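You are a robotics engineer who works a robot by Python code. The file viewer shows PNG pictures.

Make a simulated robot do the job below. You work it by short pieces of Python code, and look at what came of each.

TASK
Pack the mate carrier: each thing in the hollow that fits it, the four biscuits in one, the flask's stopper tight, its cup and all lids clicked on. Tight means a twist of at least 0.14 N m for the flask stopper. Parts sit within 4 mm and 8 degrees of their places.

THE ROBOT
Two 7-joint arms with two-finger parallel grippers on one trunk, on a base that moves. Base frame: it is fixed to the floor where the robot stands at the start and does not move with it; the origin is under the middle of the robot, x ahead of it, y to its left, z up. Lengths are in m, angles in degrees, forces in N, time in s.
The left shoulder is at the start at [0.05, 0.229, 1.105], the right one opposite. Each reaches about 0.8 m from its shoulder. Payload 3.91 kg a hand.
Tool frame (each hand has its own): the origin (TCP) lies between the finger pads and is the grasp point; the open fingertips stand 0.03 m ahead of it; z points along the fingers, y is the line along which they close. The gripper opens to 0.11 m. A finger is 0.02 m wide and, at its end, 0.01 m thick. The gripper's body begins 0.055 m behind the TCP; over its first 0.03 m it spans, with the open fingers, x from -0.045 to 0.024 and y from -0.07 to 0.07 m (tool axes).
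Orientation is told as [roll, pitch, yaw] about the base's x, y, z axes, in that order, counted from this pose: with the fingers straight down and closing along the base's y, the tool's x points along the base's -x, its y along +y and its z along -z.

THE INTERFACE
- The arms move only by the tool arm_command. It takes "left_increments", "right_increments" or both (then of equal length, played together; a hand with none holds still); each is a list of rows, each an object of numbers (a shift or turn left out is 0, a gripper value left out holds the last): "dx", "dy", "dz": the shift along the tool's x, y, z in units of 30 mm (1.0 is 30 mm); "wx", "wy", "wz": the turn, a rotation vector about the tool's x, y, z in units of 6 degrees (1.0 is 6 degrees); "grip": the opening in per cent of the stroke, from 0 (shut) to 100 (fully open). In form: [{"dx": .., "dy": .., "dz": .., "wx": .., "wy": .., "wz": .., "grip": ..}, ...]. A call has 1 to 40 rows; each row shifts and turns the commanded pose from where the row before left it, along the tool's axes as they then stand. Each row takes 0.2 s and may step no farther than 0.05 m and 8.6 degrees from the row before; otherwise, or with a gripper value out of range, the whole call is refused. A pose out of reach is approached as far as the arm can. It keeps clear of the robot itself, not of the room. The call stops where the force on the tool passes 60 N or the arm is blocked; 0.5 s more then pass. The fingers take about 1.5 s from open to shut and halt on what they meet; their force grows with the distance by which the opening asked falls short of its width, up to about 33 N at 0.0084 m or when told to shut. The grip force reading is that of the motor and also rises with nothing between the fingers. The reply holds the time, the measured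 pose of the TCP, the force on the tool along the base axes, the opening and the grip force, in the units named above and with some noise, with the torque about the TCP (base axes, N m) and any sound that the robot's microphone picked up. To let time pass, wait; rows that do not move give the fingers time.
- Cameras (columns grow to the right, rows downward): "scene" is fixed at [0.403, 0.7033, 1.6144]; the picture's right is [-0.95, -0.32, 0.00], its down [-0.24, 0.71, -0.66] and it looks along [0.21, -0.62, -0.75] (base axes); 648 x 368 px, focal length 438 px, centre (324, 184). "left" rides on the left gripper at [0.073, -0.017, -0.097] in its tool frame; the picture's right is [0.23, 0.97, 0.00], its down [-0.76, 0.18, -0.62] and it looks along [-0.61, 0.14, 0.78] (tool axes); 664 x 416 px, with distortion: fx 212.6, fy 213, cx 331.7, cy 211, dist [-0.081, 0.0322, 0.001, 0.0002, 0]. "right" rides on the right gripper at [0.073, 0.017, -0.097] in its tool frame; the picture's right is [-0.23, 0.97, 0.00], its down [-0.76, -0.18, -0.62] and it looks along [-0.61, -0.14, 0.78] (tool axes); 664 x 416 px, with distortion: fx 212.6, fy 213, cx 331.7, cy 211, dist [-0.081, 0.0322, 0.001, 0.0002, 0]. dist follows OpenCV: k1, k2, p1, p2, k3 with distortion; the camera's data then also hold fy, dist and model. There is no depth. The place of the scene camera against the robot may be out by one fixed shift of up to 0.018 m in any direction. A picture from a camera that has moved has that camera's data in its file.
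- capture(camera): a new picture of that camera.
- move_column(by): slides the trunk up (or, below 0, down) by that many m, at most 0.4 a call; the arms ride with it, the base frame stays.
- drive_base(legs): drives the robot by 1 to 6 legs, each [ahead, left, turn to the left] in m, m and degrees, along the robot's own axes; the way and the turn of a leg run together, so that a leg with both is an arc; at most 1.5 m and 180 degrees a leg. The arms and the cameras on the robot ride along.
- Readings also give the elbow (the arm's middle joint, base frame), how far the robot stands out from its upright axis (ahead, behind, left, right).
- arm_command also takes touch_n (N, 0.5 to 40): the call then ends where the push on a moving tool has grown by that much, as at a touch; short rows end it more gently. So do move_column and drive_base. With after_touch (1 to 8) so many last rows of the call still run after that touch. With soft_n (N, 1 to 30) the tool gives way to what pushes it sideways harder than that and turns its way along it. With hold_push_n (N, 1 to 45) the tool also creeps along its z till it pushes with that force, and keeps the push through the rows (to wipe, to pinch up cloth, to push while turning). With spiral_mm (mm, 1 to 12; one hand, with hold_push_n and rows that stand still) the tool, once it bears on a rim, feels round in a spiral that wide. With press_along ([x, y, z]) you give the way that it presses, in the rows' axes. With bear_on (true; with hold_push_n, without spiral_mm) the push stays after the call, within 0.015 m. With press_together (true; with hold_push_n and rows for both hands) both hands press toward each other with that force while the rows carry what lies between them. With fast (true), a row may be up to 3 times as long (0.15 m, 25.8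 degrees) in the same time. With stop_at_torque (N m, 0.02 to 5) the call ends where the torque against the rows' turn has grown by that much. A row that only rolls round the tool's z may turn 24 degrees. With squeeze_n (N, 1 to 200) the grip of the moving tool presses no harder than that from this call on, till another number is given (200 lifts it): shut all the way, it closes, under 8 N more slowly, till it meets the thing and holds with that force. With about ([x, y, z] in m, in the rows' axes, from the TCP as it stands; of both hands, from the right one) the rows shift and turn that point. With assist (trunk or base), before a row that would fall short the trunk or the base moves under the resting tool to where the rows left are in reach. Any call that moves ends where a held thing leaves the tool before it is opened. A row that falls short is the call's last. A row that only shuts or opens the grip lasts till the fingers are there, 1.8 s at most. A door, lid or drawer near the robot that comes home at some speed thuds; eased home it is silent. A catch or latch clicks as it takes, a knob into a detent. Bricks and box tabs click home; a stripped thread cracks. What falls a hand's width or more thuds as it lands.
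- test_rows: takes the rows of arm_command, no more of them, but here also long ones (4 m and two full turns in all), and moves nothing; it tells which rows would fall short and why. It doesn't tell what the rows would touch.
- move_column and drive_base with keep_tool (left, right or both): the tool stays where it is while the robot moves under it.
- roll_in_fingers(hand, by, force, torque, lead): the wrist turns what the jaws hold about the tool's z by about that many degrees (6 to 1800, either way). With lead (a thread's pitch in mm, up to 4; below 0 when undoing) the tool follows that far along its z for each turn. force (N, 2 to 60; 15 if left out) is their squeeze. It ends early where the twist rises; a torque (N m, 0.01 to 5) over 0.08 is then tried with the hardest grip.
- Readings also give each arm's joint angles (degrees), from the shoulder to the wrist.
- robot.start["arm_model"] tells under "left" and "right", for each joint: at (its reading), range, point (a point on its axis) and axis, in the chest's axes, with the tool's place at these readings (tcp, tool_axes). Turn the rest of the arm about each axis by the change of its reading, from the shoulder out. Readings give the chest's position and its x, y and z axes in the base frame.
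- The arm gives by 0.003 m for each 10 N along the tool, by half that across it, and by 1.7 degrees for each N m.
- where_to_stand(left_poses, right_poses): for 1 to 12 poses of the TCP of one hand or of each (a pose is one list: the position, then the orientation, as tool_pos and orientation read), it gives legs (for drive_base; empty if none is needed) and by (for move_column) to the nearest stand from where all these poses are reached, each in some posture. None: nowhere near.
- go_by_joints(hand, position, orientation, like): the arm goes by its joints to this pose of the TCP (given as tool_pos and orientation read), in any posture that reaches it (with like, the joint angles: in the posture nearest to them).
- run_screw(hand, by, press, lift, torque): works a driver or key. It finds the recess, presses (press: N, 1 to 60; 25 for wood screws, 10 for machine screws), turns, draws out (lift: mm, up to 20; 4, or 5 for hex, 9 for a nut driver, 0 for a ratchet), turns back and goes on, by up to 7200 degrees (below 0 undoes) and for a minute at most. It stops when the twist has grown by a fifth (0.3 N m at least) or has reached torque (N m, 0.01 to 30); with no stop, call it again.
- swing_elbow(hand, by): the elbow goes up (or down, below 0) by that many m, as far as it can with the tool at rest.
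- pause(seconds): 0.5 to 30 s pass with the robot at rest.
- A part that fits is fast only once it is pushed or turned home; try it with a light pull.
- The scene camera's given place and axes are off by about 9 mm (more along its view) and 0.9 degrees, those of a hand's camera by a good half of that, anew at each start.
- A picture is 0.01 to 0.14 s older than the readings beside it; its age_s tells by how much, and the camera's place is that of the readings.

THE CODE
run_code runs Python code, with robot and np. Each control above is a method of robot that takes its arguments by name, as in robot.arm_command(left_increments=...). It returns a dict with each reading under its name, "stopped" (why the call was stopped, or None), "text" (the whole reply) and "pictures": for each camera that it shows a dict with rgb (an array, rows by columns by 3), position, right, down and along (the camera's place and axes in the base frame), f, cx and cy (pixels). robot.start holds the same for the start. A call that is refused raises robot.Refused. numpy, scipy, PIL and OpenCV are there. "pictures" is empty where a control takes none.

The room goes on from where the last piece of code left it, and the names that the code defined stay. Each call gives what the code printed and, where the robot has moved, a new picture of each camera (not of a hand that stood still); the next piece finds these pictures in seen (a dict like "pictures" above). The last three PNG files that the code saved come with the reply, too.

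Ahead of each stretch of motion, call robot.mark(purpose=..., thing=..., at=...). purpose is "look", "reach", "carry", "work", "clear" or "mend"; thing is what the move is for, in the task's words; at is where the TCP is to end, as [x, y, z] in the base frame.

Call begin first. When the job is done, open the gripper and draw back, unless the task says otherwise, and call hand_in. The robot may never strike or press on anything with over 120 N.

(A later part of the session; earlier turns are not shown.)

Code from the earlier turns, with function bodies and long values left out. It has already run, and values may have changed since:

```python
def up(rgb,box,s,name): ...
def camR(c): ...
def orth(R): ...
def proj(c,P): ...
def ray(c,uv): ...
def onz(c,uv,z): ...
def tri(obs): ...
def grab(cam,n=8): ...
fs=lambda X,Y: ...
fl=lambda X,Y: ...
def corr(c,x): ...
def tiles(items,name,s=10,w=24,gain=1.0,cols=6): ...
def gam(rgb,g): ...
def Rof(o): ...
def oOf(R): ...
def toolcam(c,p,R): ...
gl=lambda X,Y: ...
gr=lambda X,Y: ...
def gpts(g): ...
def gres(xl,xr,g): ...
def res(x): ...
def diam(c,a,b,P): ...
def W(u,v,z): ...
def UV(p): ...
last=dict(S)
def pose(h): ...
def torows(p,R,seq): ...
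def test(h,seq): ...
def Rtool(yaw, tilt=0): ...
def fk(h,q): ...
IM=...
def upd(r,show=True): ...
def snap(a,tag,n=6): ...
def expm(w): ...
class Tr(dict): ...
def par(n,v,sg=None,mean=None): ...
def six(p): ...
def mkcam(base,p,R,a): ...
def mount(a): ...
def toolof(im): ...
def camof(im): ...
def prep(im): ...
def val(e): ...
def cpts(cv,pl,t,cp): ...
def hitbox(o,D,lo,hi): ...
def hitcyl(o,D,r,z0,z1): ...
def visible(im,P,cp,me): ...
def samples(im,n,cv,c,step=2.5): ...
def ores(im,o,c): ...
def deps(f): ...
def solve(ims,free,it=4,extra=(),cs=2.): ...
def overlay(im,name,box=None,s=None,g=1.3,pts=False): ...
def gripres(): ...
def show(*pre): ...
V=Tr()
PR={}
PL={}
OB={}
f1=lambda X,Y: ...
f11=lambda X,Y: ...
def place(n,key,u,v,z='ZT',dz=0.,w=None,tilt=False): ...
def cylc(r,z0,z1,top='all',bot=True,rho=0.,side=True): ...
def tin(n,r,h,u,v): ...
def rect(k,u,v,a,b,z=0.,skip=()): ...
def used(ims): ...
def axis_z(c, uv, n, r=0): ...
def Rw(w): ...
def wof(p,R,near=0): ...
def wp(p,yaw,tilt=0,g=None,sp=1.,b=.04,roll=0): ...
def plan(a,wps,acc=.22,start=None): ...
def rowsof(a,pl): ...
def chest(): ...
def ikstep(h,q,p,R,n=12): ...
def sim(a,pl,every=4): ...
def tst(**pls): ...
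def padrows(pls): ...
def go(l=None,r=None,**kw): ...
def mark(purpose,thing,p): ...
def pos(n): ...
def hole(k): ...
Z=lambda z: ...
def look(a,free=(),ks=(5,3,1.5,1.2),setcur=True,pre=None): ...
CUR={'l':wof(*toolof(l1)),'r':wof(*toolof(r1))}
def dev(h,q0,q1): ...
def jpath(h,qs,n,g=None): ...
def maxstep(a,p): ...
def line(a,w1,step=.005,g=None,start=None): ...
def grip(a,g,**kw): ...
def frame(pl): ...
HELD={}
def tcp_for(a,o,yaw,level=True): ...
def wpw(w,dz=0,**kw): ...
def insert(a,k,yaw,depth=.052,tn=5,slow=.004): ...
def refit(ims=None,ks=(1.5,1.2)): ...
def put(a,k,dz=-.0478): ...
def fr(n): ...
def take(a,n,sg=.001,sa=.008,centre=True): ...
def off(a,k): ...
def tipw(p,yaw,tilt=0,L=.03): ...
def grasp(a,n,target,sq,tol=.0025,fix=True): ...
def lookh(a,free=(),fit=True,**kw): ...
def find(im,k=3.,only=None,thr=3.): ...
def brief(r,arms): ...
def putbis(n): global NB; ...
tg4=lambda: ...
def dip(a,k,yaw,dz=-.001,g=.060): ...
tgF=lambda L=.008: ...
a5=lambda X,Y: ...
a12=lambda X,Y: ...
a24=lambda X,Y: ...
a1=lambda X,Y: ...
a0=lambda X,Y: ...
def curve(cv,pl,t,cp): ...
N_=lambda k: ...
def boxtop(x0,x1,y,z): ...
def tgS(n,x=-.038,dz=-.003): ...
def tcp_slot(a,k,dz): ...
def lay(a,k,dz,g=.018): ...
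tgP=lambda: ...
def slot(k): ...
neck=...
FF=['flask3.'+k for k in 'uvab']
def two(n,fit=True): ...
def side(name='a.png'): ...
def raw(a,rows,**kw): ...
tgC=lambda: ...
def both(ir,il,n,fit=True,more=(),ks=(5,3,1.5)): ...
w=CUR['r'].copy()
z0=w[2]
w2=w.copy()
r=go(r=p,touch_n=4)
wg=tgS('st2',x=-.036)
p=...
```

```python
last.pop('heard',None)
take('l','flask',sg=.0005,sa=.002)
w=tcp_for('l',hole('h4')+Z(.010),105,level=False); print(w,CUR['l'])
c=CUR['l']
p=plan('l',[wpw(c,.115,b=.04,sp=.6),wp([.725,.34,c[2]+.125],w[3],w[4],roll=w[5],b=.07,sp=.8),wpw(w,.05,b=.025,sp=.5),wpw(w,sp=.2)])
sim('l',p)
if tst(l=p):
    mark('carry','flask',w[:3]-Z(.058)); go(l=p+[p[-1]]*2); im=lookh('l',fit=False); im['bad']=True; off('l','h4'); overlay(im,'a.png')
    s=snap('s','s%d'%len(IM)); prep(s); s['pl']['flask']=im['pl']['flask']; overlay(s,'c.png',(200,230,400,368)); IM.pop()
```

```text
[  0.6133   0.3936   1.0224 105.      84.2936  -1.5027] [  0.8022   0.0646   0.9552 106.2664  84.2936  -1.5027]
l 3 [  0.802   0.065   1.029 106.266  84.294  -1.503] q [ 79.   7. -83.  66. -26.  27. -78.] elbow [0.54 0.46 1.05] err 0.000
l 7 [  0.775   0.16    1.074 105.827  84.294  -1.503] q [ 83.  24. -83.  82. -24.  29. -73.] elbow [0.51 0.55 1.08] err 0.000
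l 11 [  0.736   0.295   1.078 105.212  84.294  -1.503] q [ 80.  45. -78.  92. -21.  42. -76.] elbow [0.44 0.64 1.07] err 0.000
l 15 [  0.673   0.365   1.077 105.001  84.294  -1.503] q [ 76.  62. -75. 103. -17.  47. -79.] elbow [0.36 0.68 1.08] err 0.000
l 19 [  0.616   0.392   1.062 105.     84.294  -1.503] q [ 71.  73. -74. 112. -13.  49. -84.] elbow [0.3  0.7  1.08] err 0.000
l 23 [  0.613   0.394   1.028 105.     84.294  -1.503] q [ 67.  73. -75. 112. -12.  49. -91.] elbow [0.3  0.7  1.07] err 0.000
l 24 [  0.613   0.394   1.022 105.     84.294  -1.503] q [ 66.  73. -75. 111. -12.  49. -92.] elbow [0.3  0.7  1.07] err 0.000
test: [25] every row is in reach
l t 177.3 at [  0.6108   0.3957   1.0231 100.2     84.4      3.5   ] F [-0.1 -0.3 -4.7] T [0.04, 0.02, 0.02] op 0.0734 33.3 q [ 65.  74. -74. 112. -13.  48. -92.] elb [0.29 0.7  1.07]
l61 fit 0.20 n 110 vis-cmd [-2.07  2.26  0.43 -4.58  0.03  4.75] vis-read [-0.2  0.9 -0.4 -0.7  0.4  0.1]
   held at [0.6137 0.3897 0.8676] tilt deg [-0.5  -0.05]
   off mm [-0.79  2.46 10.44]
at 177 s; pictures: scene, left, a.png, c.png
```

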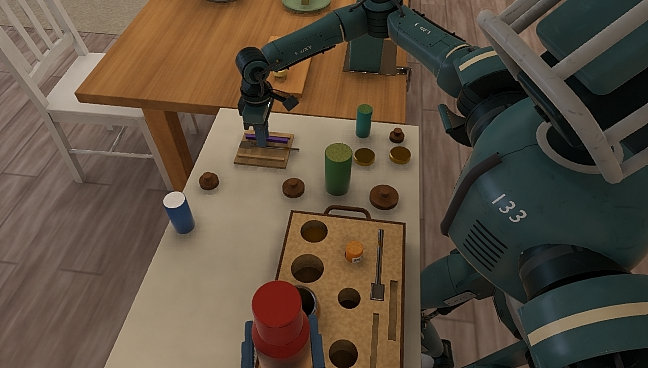

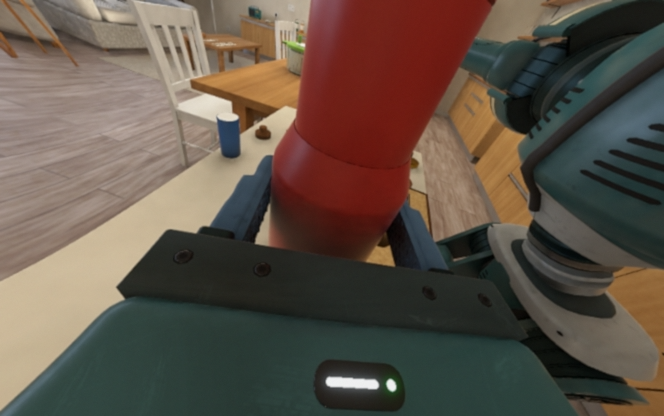

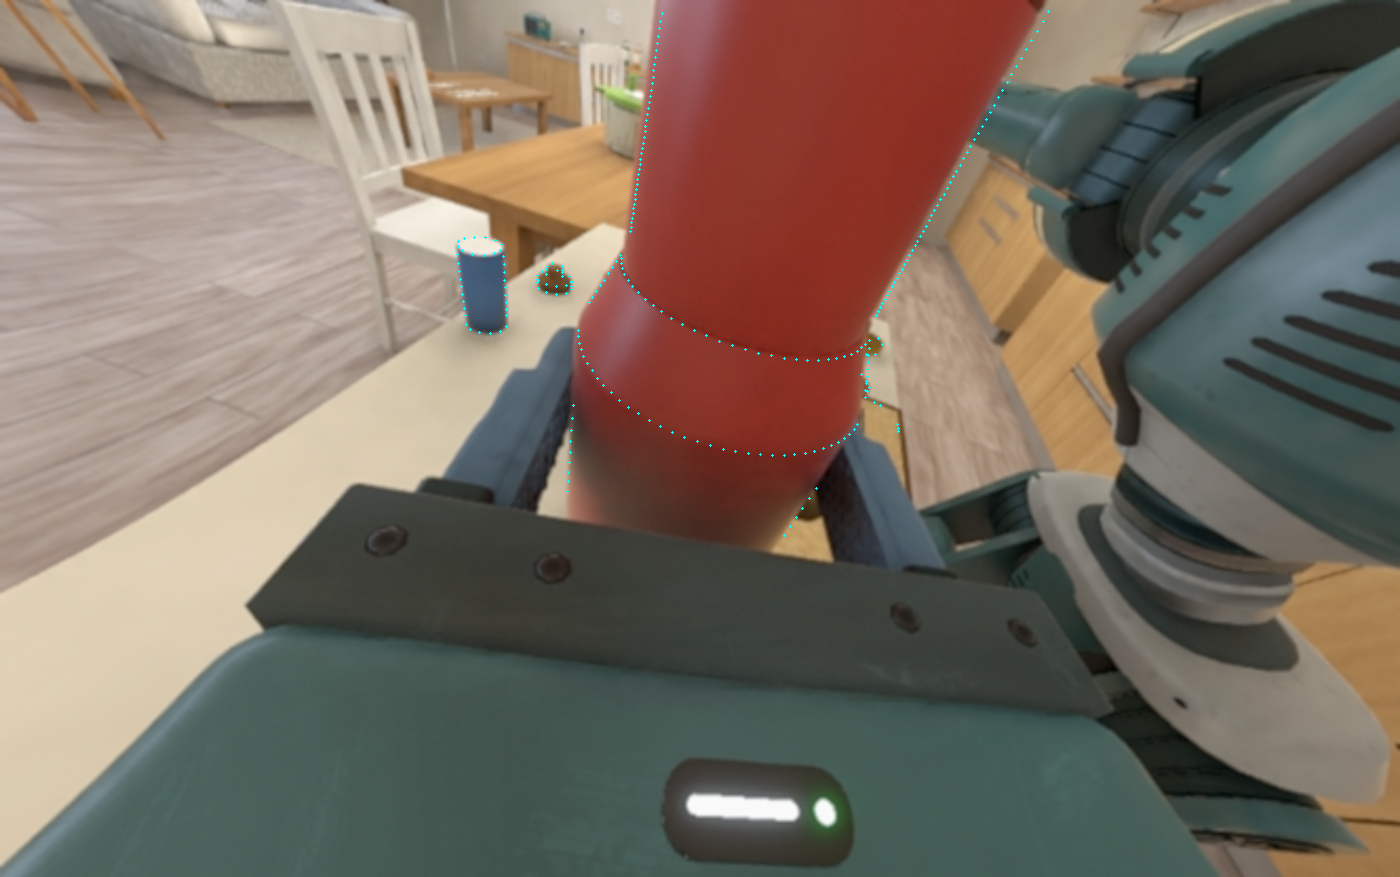

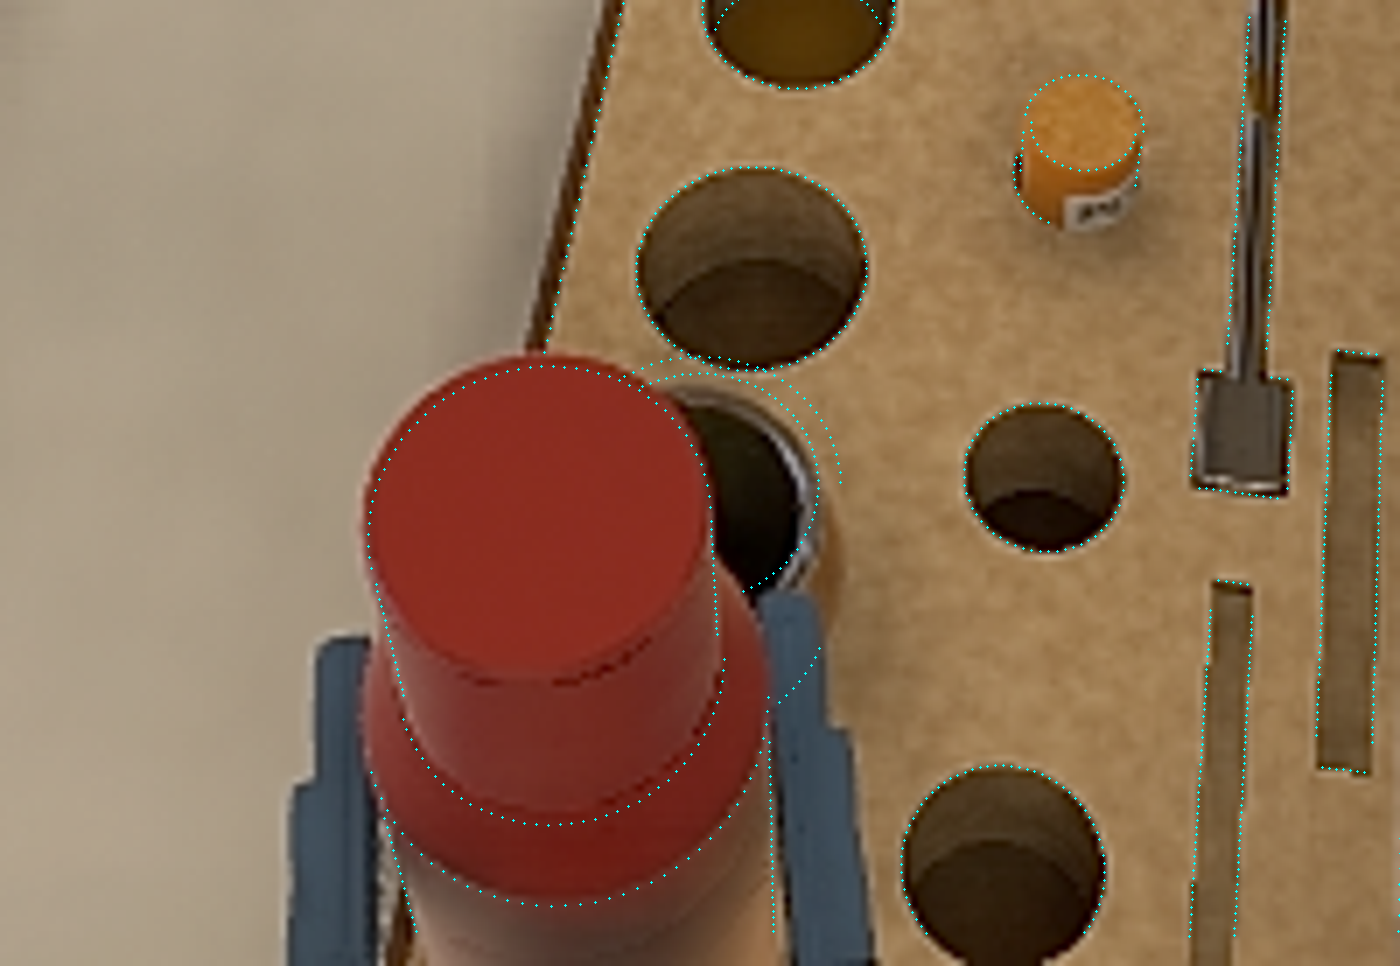

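```python
h=hole('h3'); V['gourdC.u'],V['gourdC.v'],V['gourdC.dz']=h[0]+.0005,h[1],-.048; PR['gourdC.dz']=(-.048,.0002); PR['gourdC.u']=(h[0],.0003); PR['gourdC.v']=(h[1],.0003)
OB['gourd']['curves']=[]
def flaskfit():
    im=IM[-1]; im.pop('skip',None); im['bad']=True; pl=HELD['l'][1]
    s=snap('s','sx'); prep(s); IM.pop(); s['pl']['flask']=im['pl']['flask']; s['mask']=lambda uv:(uv[:,0]<420)
    f=[im['tag']+'.d%d'%j for j in range(6)]+[pl[k] for k in 'uvab']
    for k in (4,2.5,1.5): find(im,k);find(s,k); e=solve([im,s],f,3,cs=2 if k<3 else 6)
    CUR['l']=wof(*toolof(im),CUR['l'][3]); show(im['tag'],pl['u'][:-1]); print(e,np.degrees(frame(im['pl']['flask'])[1][:2,2])); overlay(s,'c.png',(200,230,400,368)); return off('l','h4')
d=flaskfit()
```

```text
l61.d0=-0.1(0.4)  l61.d1=0.7(0.3)  l61.d2=0.3(0.1)  l61.d3=0.6(0.4)  l61.d4=1.1(0.6)  l61.d5=0.1(0.7)
flaskH61.u=1.0(0.3)  flaskH61.v=-6.8(0.3)  flaskH61.z=-155.2(0.0)  flaskH61.a=-1.4(1.2)  flaskH61.b=4.6(0.8)
0.18112207203296374 [-0.1562 -0.0774]
   off mm [-1.11  2.18 11.12]
at 177 s; pictures: c.png
```

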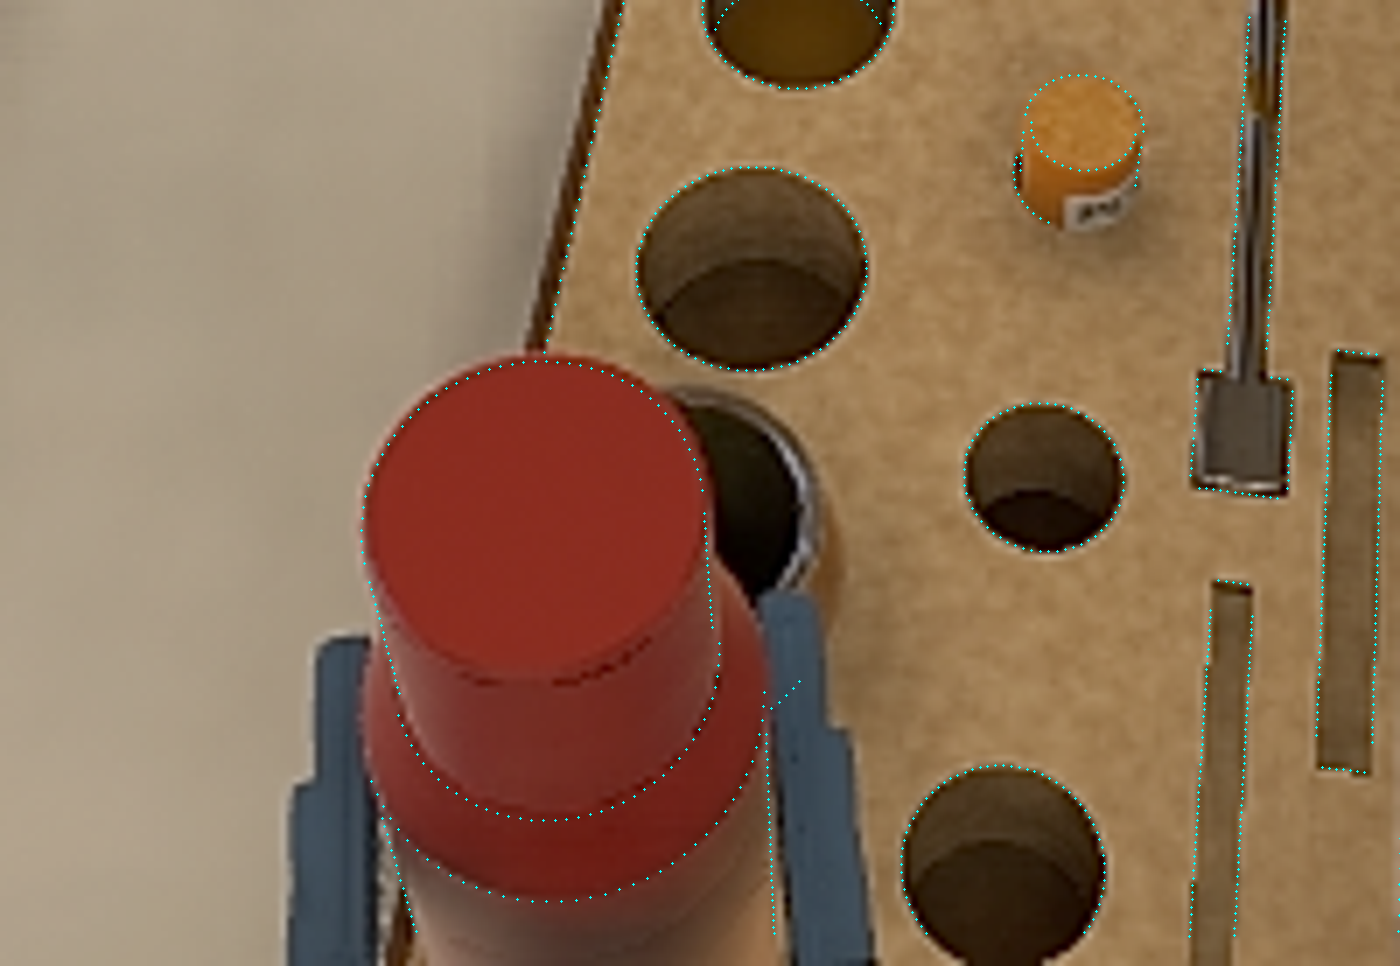

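```python
w=CUR['l']+np.r_[.0011,-.0016,-.0111,0,0,0]; zz=lambda d:w+np.r_[0,0,d,0,0,0]
p=line('l',zz(.004),.003); p+=line('l',zz(-.004),.0016,start=p[-1][0]); p+=line('l',zz(-.042),.004,start=p[-1][0]); p+=line('l',zz(-.053),.002,start=p[-1][0])
r=go(l=p,touch_n=5); print('depth',w[2]-r['left_tool_pos'][2]); wF=w
im=lookh('l',fit=False); d=flaskfit()
```

```text
l t 182.4 at [  0.6128   0.3929   0.9648 100.7     84.4      2.8   ] F [-0.3 -0.3 -4.1] T [-0.05, 0.03, -0.01] op 0.0734 32.3 q [  57.   71.  -75.  108.  -12.   49. -101.] elb [0.3  0.7  1.05]
  stopped: stopped in row 23 (left hand): the force on the tool changed by as much as was asked; the commanded pose now lies on the row's line, as far along as the tool got {}
depth 0.04758863032908034
l62 fit 0.16 n 263 vis-cmd [ 0.32  1.29 -0.07  0.27 -0.02 -0.06] vis-read [-0.2  1.6 -0.2 -0.6  0.5  1.8]
   held at [0.6151 0.3874 0.8096] tilt deg [-0.16  0.06]
l62.d0=-0.3(0.2)  l62.d1=1.4(0.2)  l62.d2=-0.4(0.1)  l62.d3=-1.2(0.3)  l62.d4=0.8(0.4)  l62.d5=2.2(0.5)
flaskH61.u=1.5(0.2)  flaskH61.v=-7.2(0.3)  flaskH61.z=-155.2(0.0)  flaskH61.a=-1.8(1.2)  flaskH61.b=3.4(0.7)
0.1789305557087389 [-0.2181  0.1234]
   off mm [  0.97  -0.52 -47.85]
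at 182 s; pictures: scene, left, c.png
```

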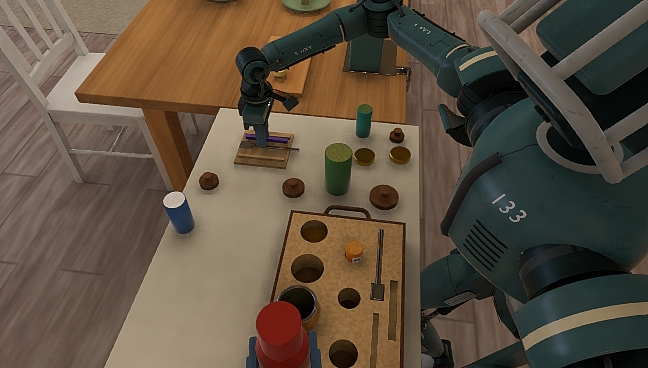

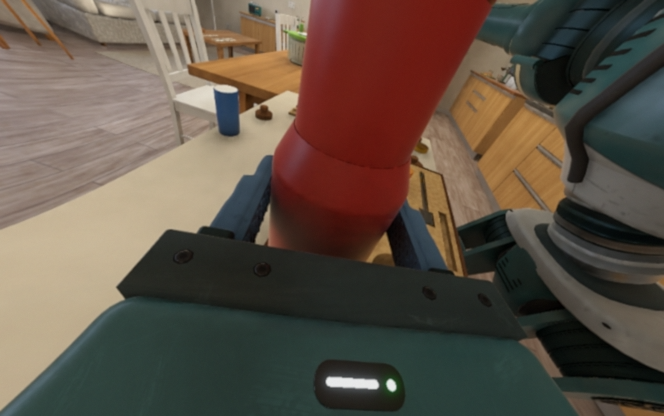

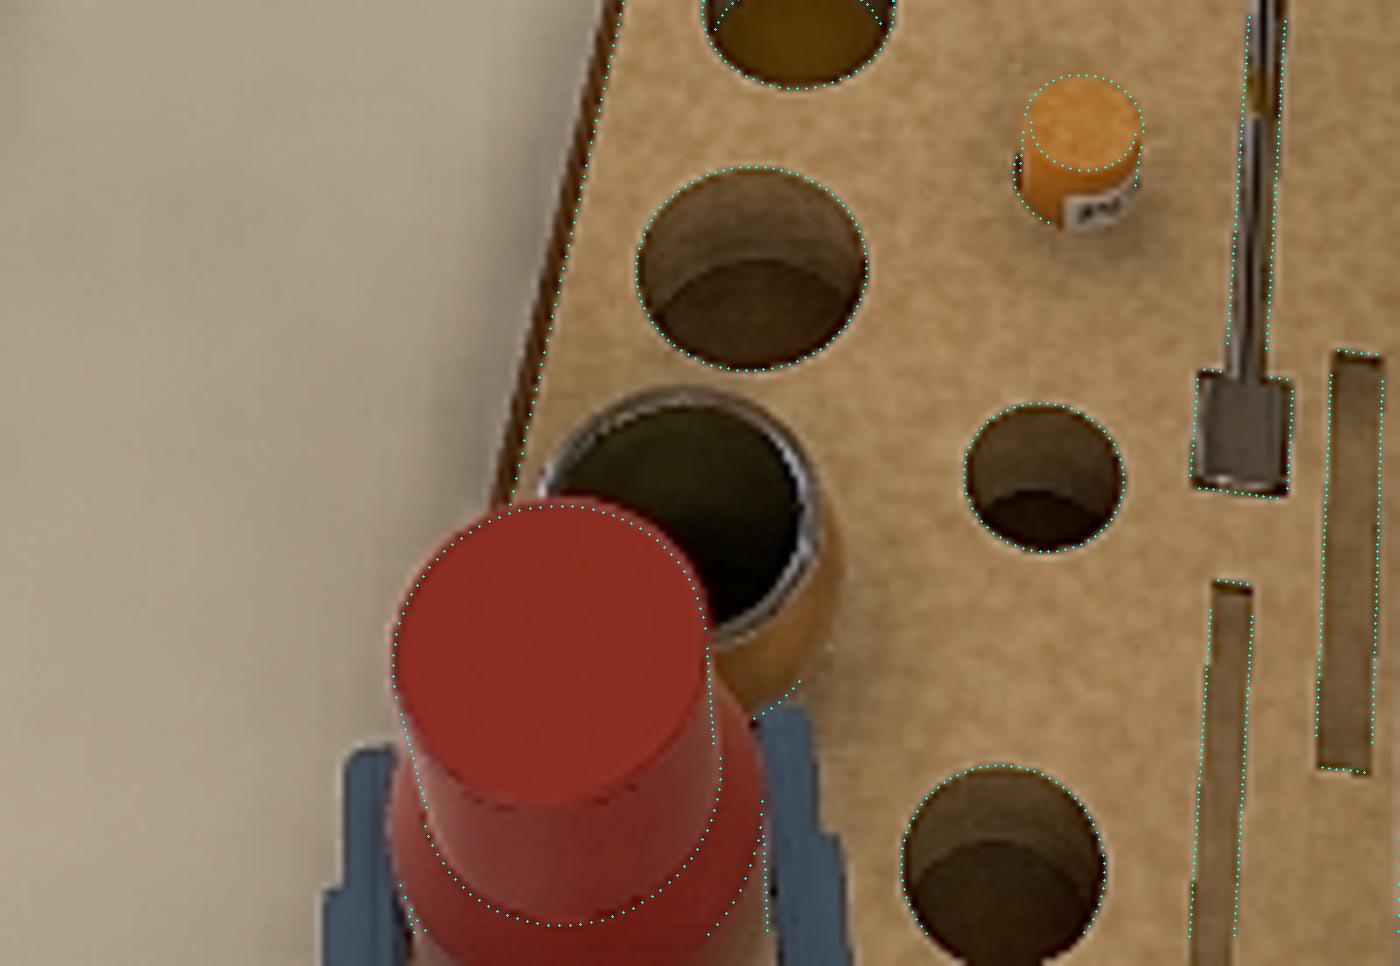

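```python
c=CUR['l'].copy(); zt=Rw(c)[:,2]; back=lambda d,dz=0:np.r_[c[:3]-zt*d+Z(dz),c[3:]]
mark('clear','flask',back(.17,.03)); grip('l',.11); put('l','h4'); OB['flask']['curves']=cylc('flask.r',0.06,.17,top=None,bot=False)
p=plan('l',[wpw(back(.04),sp=.2,b=0),wpw(back(.17,.03),sp=.7)])
if tst(l=p): go(l=p); il=look('l',free=fr('flask')); il['bad']=True; overlay(il,'b.png')
tg=lambda:tgS('st2',x=-.036,dz=-.0027)
w=tg(); p=line('r',w+np.r_[0,.001,.011,0,0,0],.004,g=.0155); p+=line('r',w,.003,start=p[-1][0])
mark('reach','straw',w); r=go(r=p,touch_n=3); im=look('r',free=fr('st2')); print((tg()-CUR['r'])*[1e3,1e3,1e3,1,1,1]); overlay(im,'a.png')
```

```text
l t 183.2 at [  0.6132   0.3921   0.966  100.7     84.4      2.9   ] F [ 0.1 -0.1 -0.8] T [-0.04, -0.01, -0.05] op 0.11 0.1 q [  57.   71.  -75.  108.  -12.   48. -101.] elb [0.3  0.69 1.05]
test: [13] every row is in reach
l t 186.1 at [  0.5729   0.5569   1.0115 100.8     84.4      2.9   ] F [ 0.5 -0.4 -0.5] T [0.0, 0.0, -0.02] op 0.11 0.1 q [  58.   85.  -69.   92.   -7.   78. -100.] elb [0.23 0.7  1.08]
l63 fit 0.17 n 543 vis-cmd [ 0.31  0.37  0.    0.11 -0.02 -0.07] vis-read [ 0.1  1.5 -0.  -0.   1.2  1.1]
   flaskC.u=615.9(+1.5)  flaskC.v=385.0(-2.2)
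r t 187.9 at [ 0.7765 -0.1635  0.84   -0.5     0.2    -0.3   ] F [ 0.3 -0.1  0.4] T [-0.03, -0.01, -0.02] op 0.0154 0.1 q [  92.   64. -107.   86.  -88.   76. -148.] elb [ 0.52 -0.3   1.11]
r64 fit 0.13 n 277 vis-cmd [-0.18  0.44  0.78 -0.04  0.24 -0.2 ] vis-read [ 0.5  0.2  0.5 -0.7  0.2 -0.8]
   st2.u=813.9(-0.6)  st2.v=-164.9(-0.4)  st2.w=-11.6(+3.4)
[ 0.2053 -0.3095 -0.7826 -0.0662 -0.2358  0.1978]
at 188 s; pictures: scene, right, left, b.png, a.png
```

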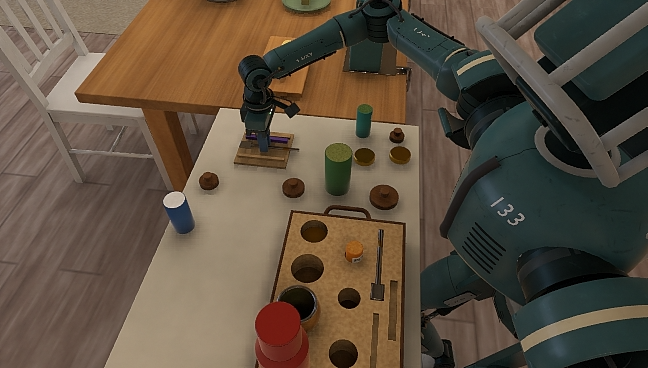

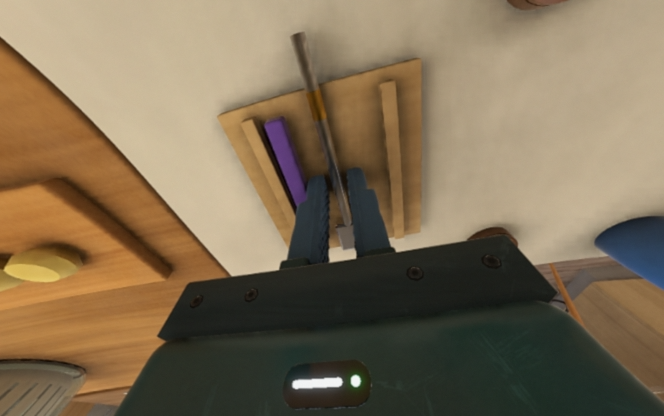

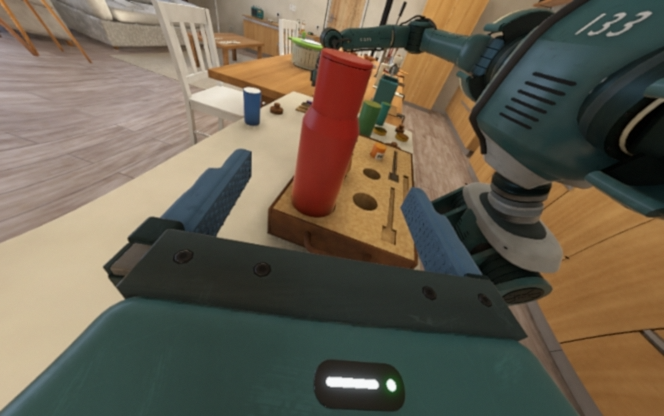

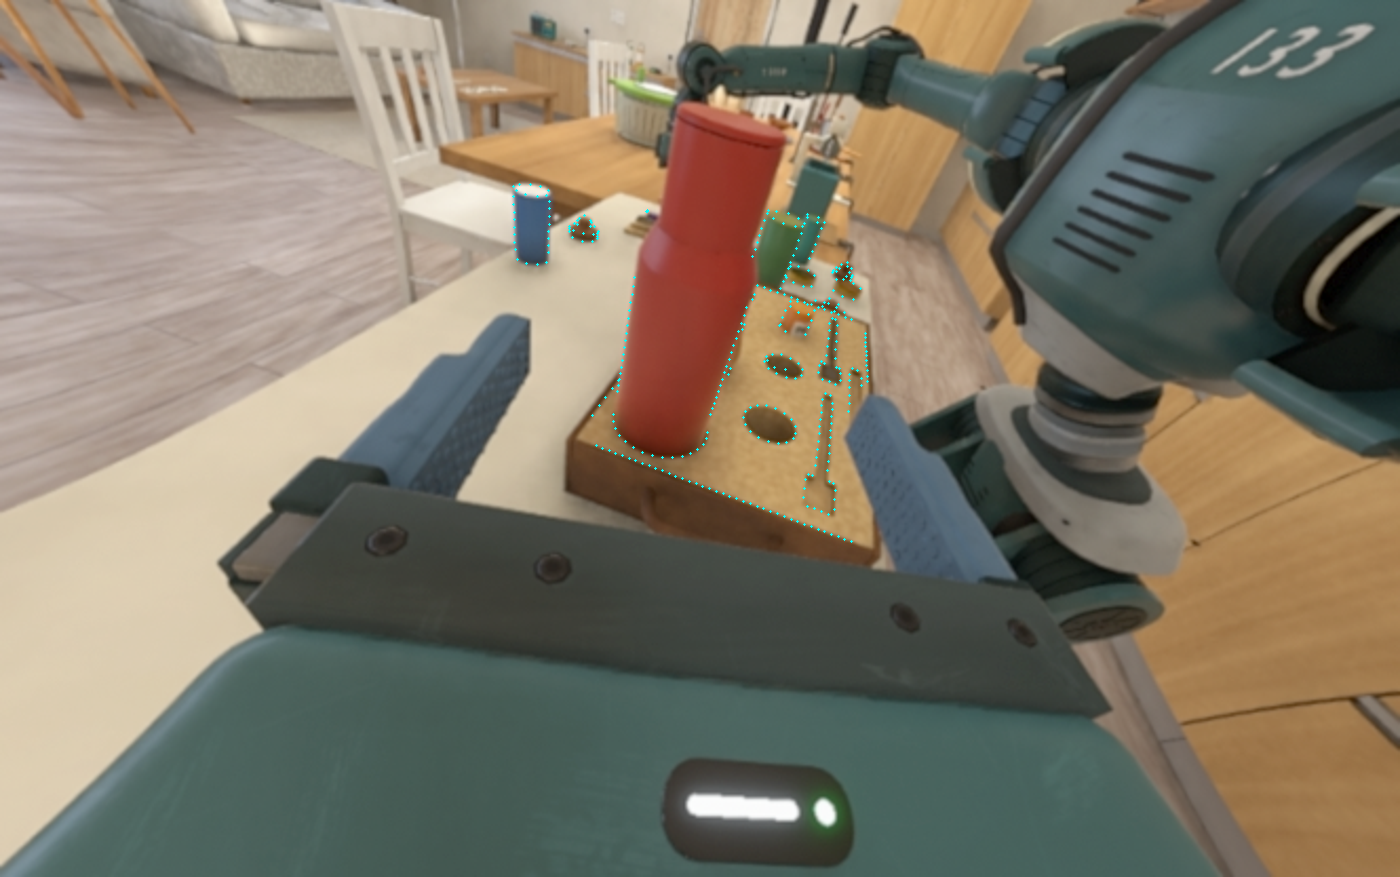

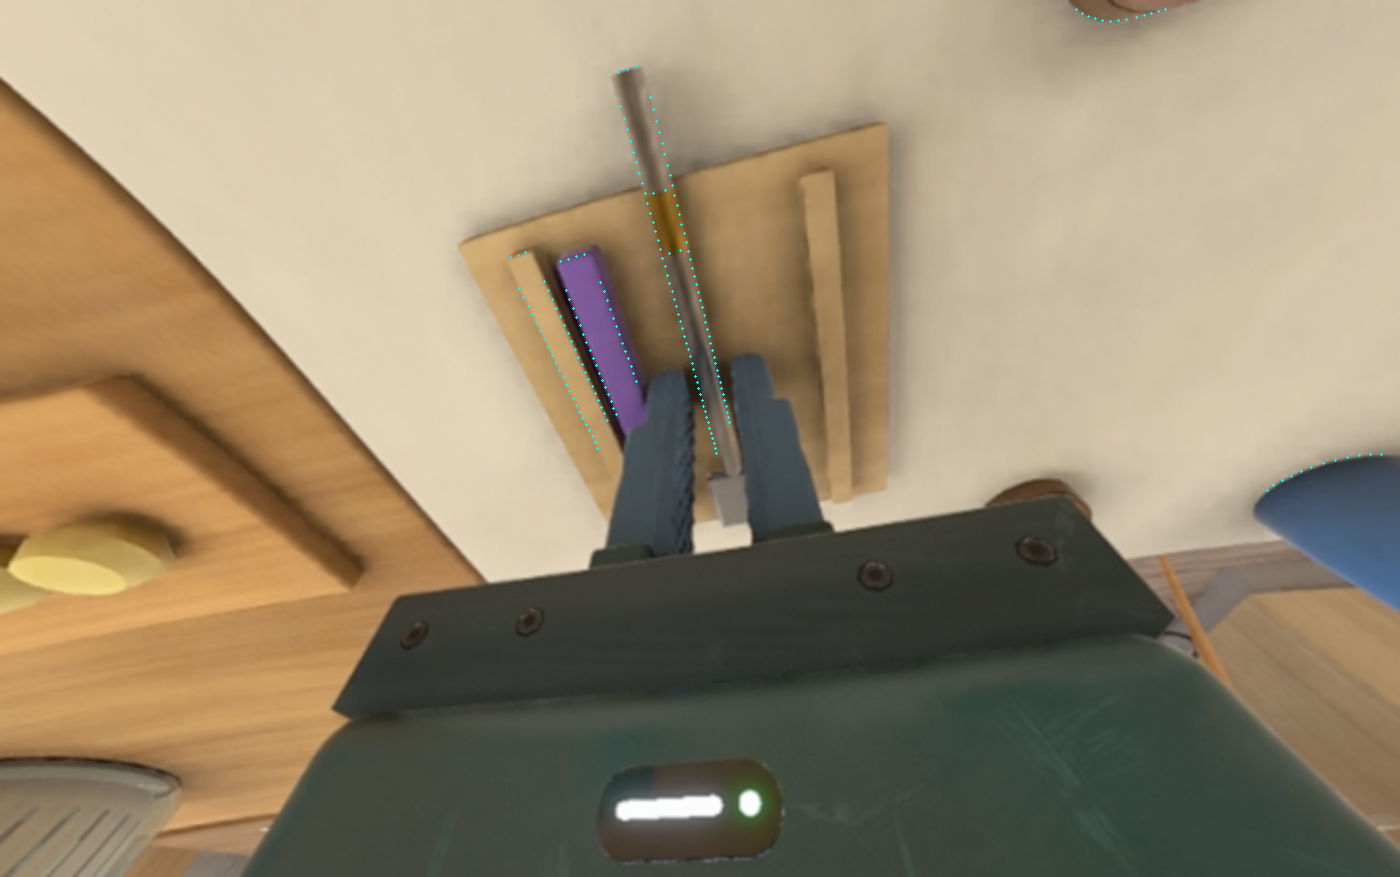

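```python
r=go(r=line('r',CUR['r']+np.r_[0,-.0002,-.0012,0,0,0]),touch_n=3); im=look('r'); print((tg()-CUR['r'])[:3]*1e3)
grip('r',0,squeeze_n=20); take('r','st2'); im=lookh('r'); im['bad']=True
w=tcp_slot('r','sl2',.011); print(w)
p=plan('r',[wpw(CUR['r'],.015,b=0,sp=.2),wp([.755,-.15,.98],0,b=.05,sp=.7),wp([.62,-.06,.99],34,b=.06),wp([.49,.16,.975],84,b=.06),wpw(w,.045,b=.025,sp=.7),wpw(w,sp=.25)])
sim('r',p,6)
if .006<last['right_opening']<.0076 and tst(r=p):
    mark('carry','straw',w[:3]-Z(.007)); go(r=p); im=lookh('r',fit=False); off('r',slot('sl2')); overlay(im,'a.png',(260,15,380,190)); up(grab('left',2)['rgb'],(200,0,560,280),3.5,'b.png')
```

```text
r t 188.6 at [ 0.7776 -0.1654  0.838  -0.5     0.2    -0.3   ] F [-1.2 -0.7  0.4] T [0.01, 0.0, -0.02] op 0.0154 0.0 q [  92.   64. -107.   86.  -88.   75. -149.] elb [ 0.52 -0.3   1.1 ]
r65 fit 0.11 n 267 vis-cmd [ 1.02 -0.67 -0.49  0.02 -0.02  0.  ] vis-read [ 0.7  0.1  0.8 -0.4 -0.6 -1.4]
[-0.8105  0.5622  0.9093]
r t 189.3 at [ 0.7773 -0.165   0.8381 -0.5     0.2    -0.3   ] F [-0.1  0.4 -0.2] T [-0.03, 0.01, -0.02] op 0.0066 24.4 q [  92.   64. -107.   86.  -88.   75. -149.] elb [ 0.52 -0.3   1.1 ]
r66 fit 0.09 n 260 vis-cmd [-0.32  0.36  0.08  0.02  0.02 -0.05] vis-read [ 0.7  0.2  0.8  0.3 -0.2 -1.2]
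   st2H66.u=35.6(+0.4)  st2H66.v=-0.7(-0.4)  st2H66.z=-27.2(+0.0)  st2H66.a=-2.1(+0.1)  st2H66.b=4.0(+4.0)  st2H66.w=-15.9(-4.3)
   held at [ 0.814  -0.1653  0.8116] tilt deg [0.25 0.07]
[ 0.4801  0.3516  0.8954 90.1883  0.2186 -0.1966]
r 5 [ 0.759 -0.152  0.949  0.3    0.058 -0.06 ] q [ 104.   67. -102.   93.  -84.   91. -145.] elbow [ 0.5  -0.31  1.13] err 0.000
r 11 [ 0.602 -0.027  0.988 41.342  0.     0.   ] q [ 111.   67.  -97.  131.  -76.   94. -147.] elbow [ 0.5  -0.31  1.15] err 0.000
r 17 [ 0.494  0.174  0.972 82.881  0.025 -0.022] q [ 107.   20.  -92.  130.  -75.   83. -145.] elbow [ 0.62 -0.1   1.19] err 0.000
r 23 [ 0.481  0.338  0.941 89.76   0.203 -0.183] q [ 103.  -10.  -94.   99.  -78.   82. -152.] elbow [0.6  0.07 1.17] err 0.000
r 28 [ 0.48   0.352  0.895 90.188  0.219 -0.197] q [  99.  -13. -100.   96.  -82.   78. -153.] elbow [0.6  0.08 1.15] err 0.000
test: [29] every row is in reach
r t 195.4 at [ 0.4805  0.351   0.897  90.2     0.4    -0.6   ] F [-0.3  1.   0.5] T [0.02, -0.04, -0.02] op 0.0065 24.0 q [  98.  -13.  -99.   96.  -82.   78. -153.] elb [0.6  0.08 1.14]
r67 fit 0.12 n 394 vis-cmd [ 1.07 -0.54  0.78 -0.02 -0.09 -0.5 ] vis-read [ 0.6 -0.3 -0.7  4.3  2.4 -1. ]
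   held at [0.4811 0.3867 0.869 ] tilt deg [0.38 0.14]
   off mm [ 0.85 -0.5  11.84]
at 195 s; pictures: scene, right, a.png, b.png
```

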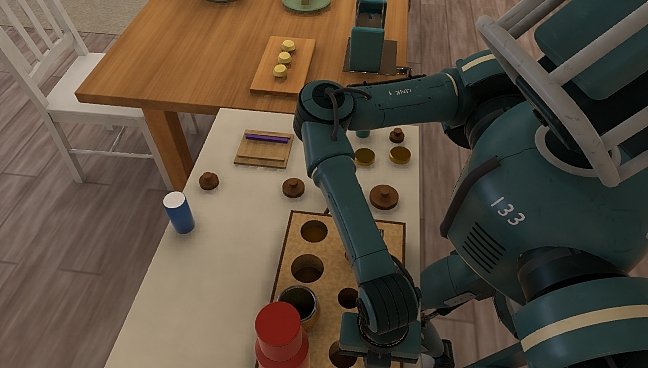

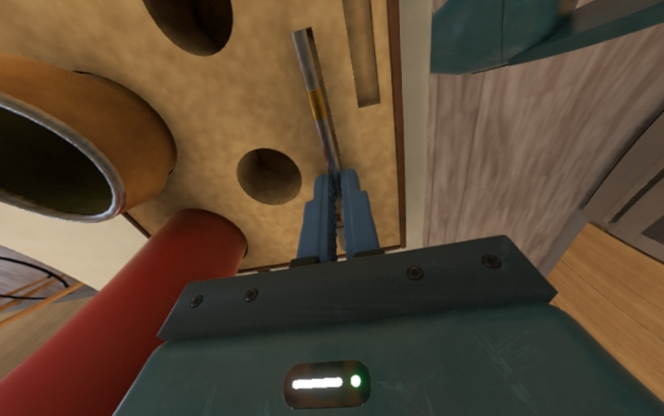

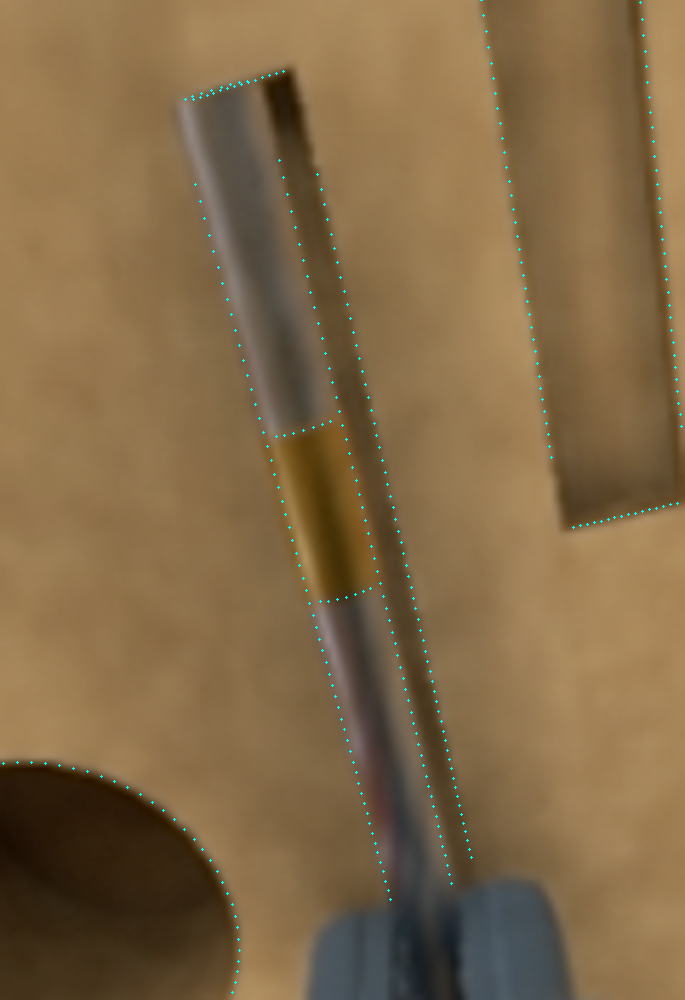

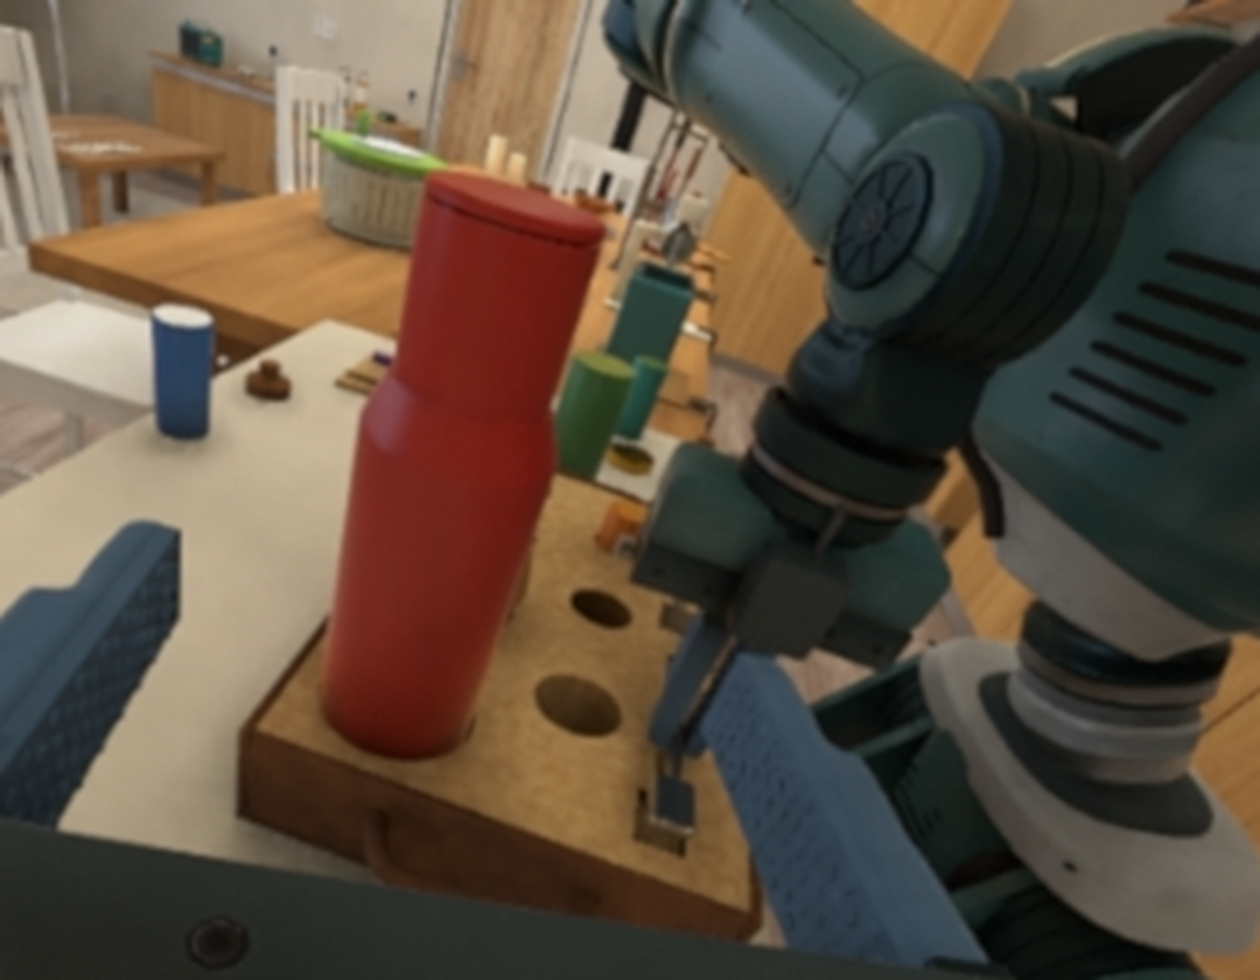

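```python
IM[-1]['bad']=True; V['st2H66.w']=-.014; V['st2H66.v']=-.0004
ok=lay('r','sl2',.0045); up(grab('left',4)['rgb'],(330,120,430,260),7,'c.png')
```

```text
r t 196.5 at [ 0.4795  0.3533  0.8906 90.2     0.4     0.    ] F [0.3 0.1 0.1] T [0.02, 0.02, -0.01] op 0.0065 24.2 q [  98.  -14. -100.   96.  -83.   78. -153.] elb [0.6  0.08 1.14]
r68 fit 0.13 n 432 vis-cmd [-0.53  0.28 -0.    0.07 -0.02  0.17] vis-read [ 0.3 -0.6 -1.   2.3  0.4 -1.1]
   held at [0.4798 0.3875 0.8617] tilt deg [-0.29  0.21]
   off mm [-0.5   0.29  4.51]
   angle 0.07349854507440057
r t 197.1 at [ 0.4794  0.3533  0.8906 90.2     0.4     0.    ] F [-0.  -0.2 -0.2] T [0.01, -0.02, -0.01] op 0.0184 0.0 q [  98.  -14. -100.   96.  -83.   78. -153.] elb [0.6  0.08 1.14]
r69 fit 0.15 n 630 vis-cmd [-0.02  0.06  0.02 -0.03  0.04 -0.06] vis-read [ 0.4 -0.5 -0.9  1.5  1.3 -1.7]
   st2C.u=478.5(-1.8)  st2C.v=387.4(+0.2)  st2C.dz=0.3(+3.3)  st2C.w=1578.1(+9.8)
at 197 s; pictures: scene, right, a.png, b.png, c.png
```

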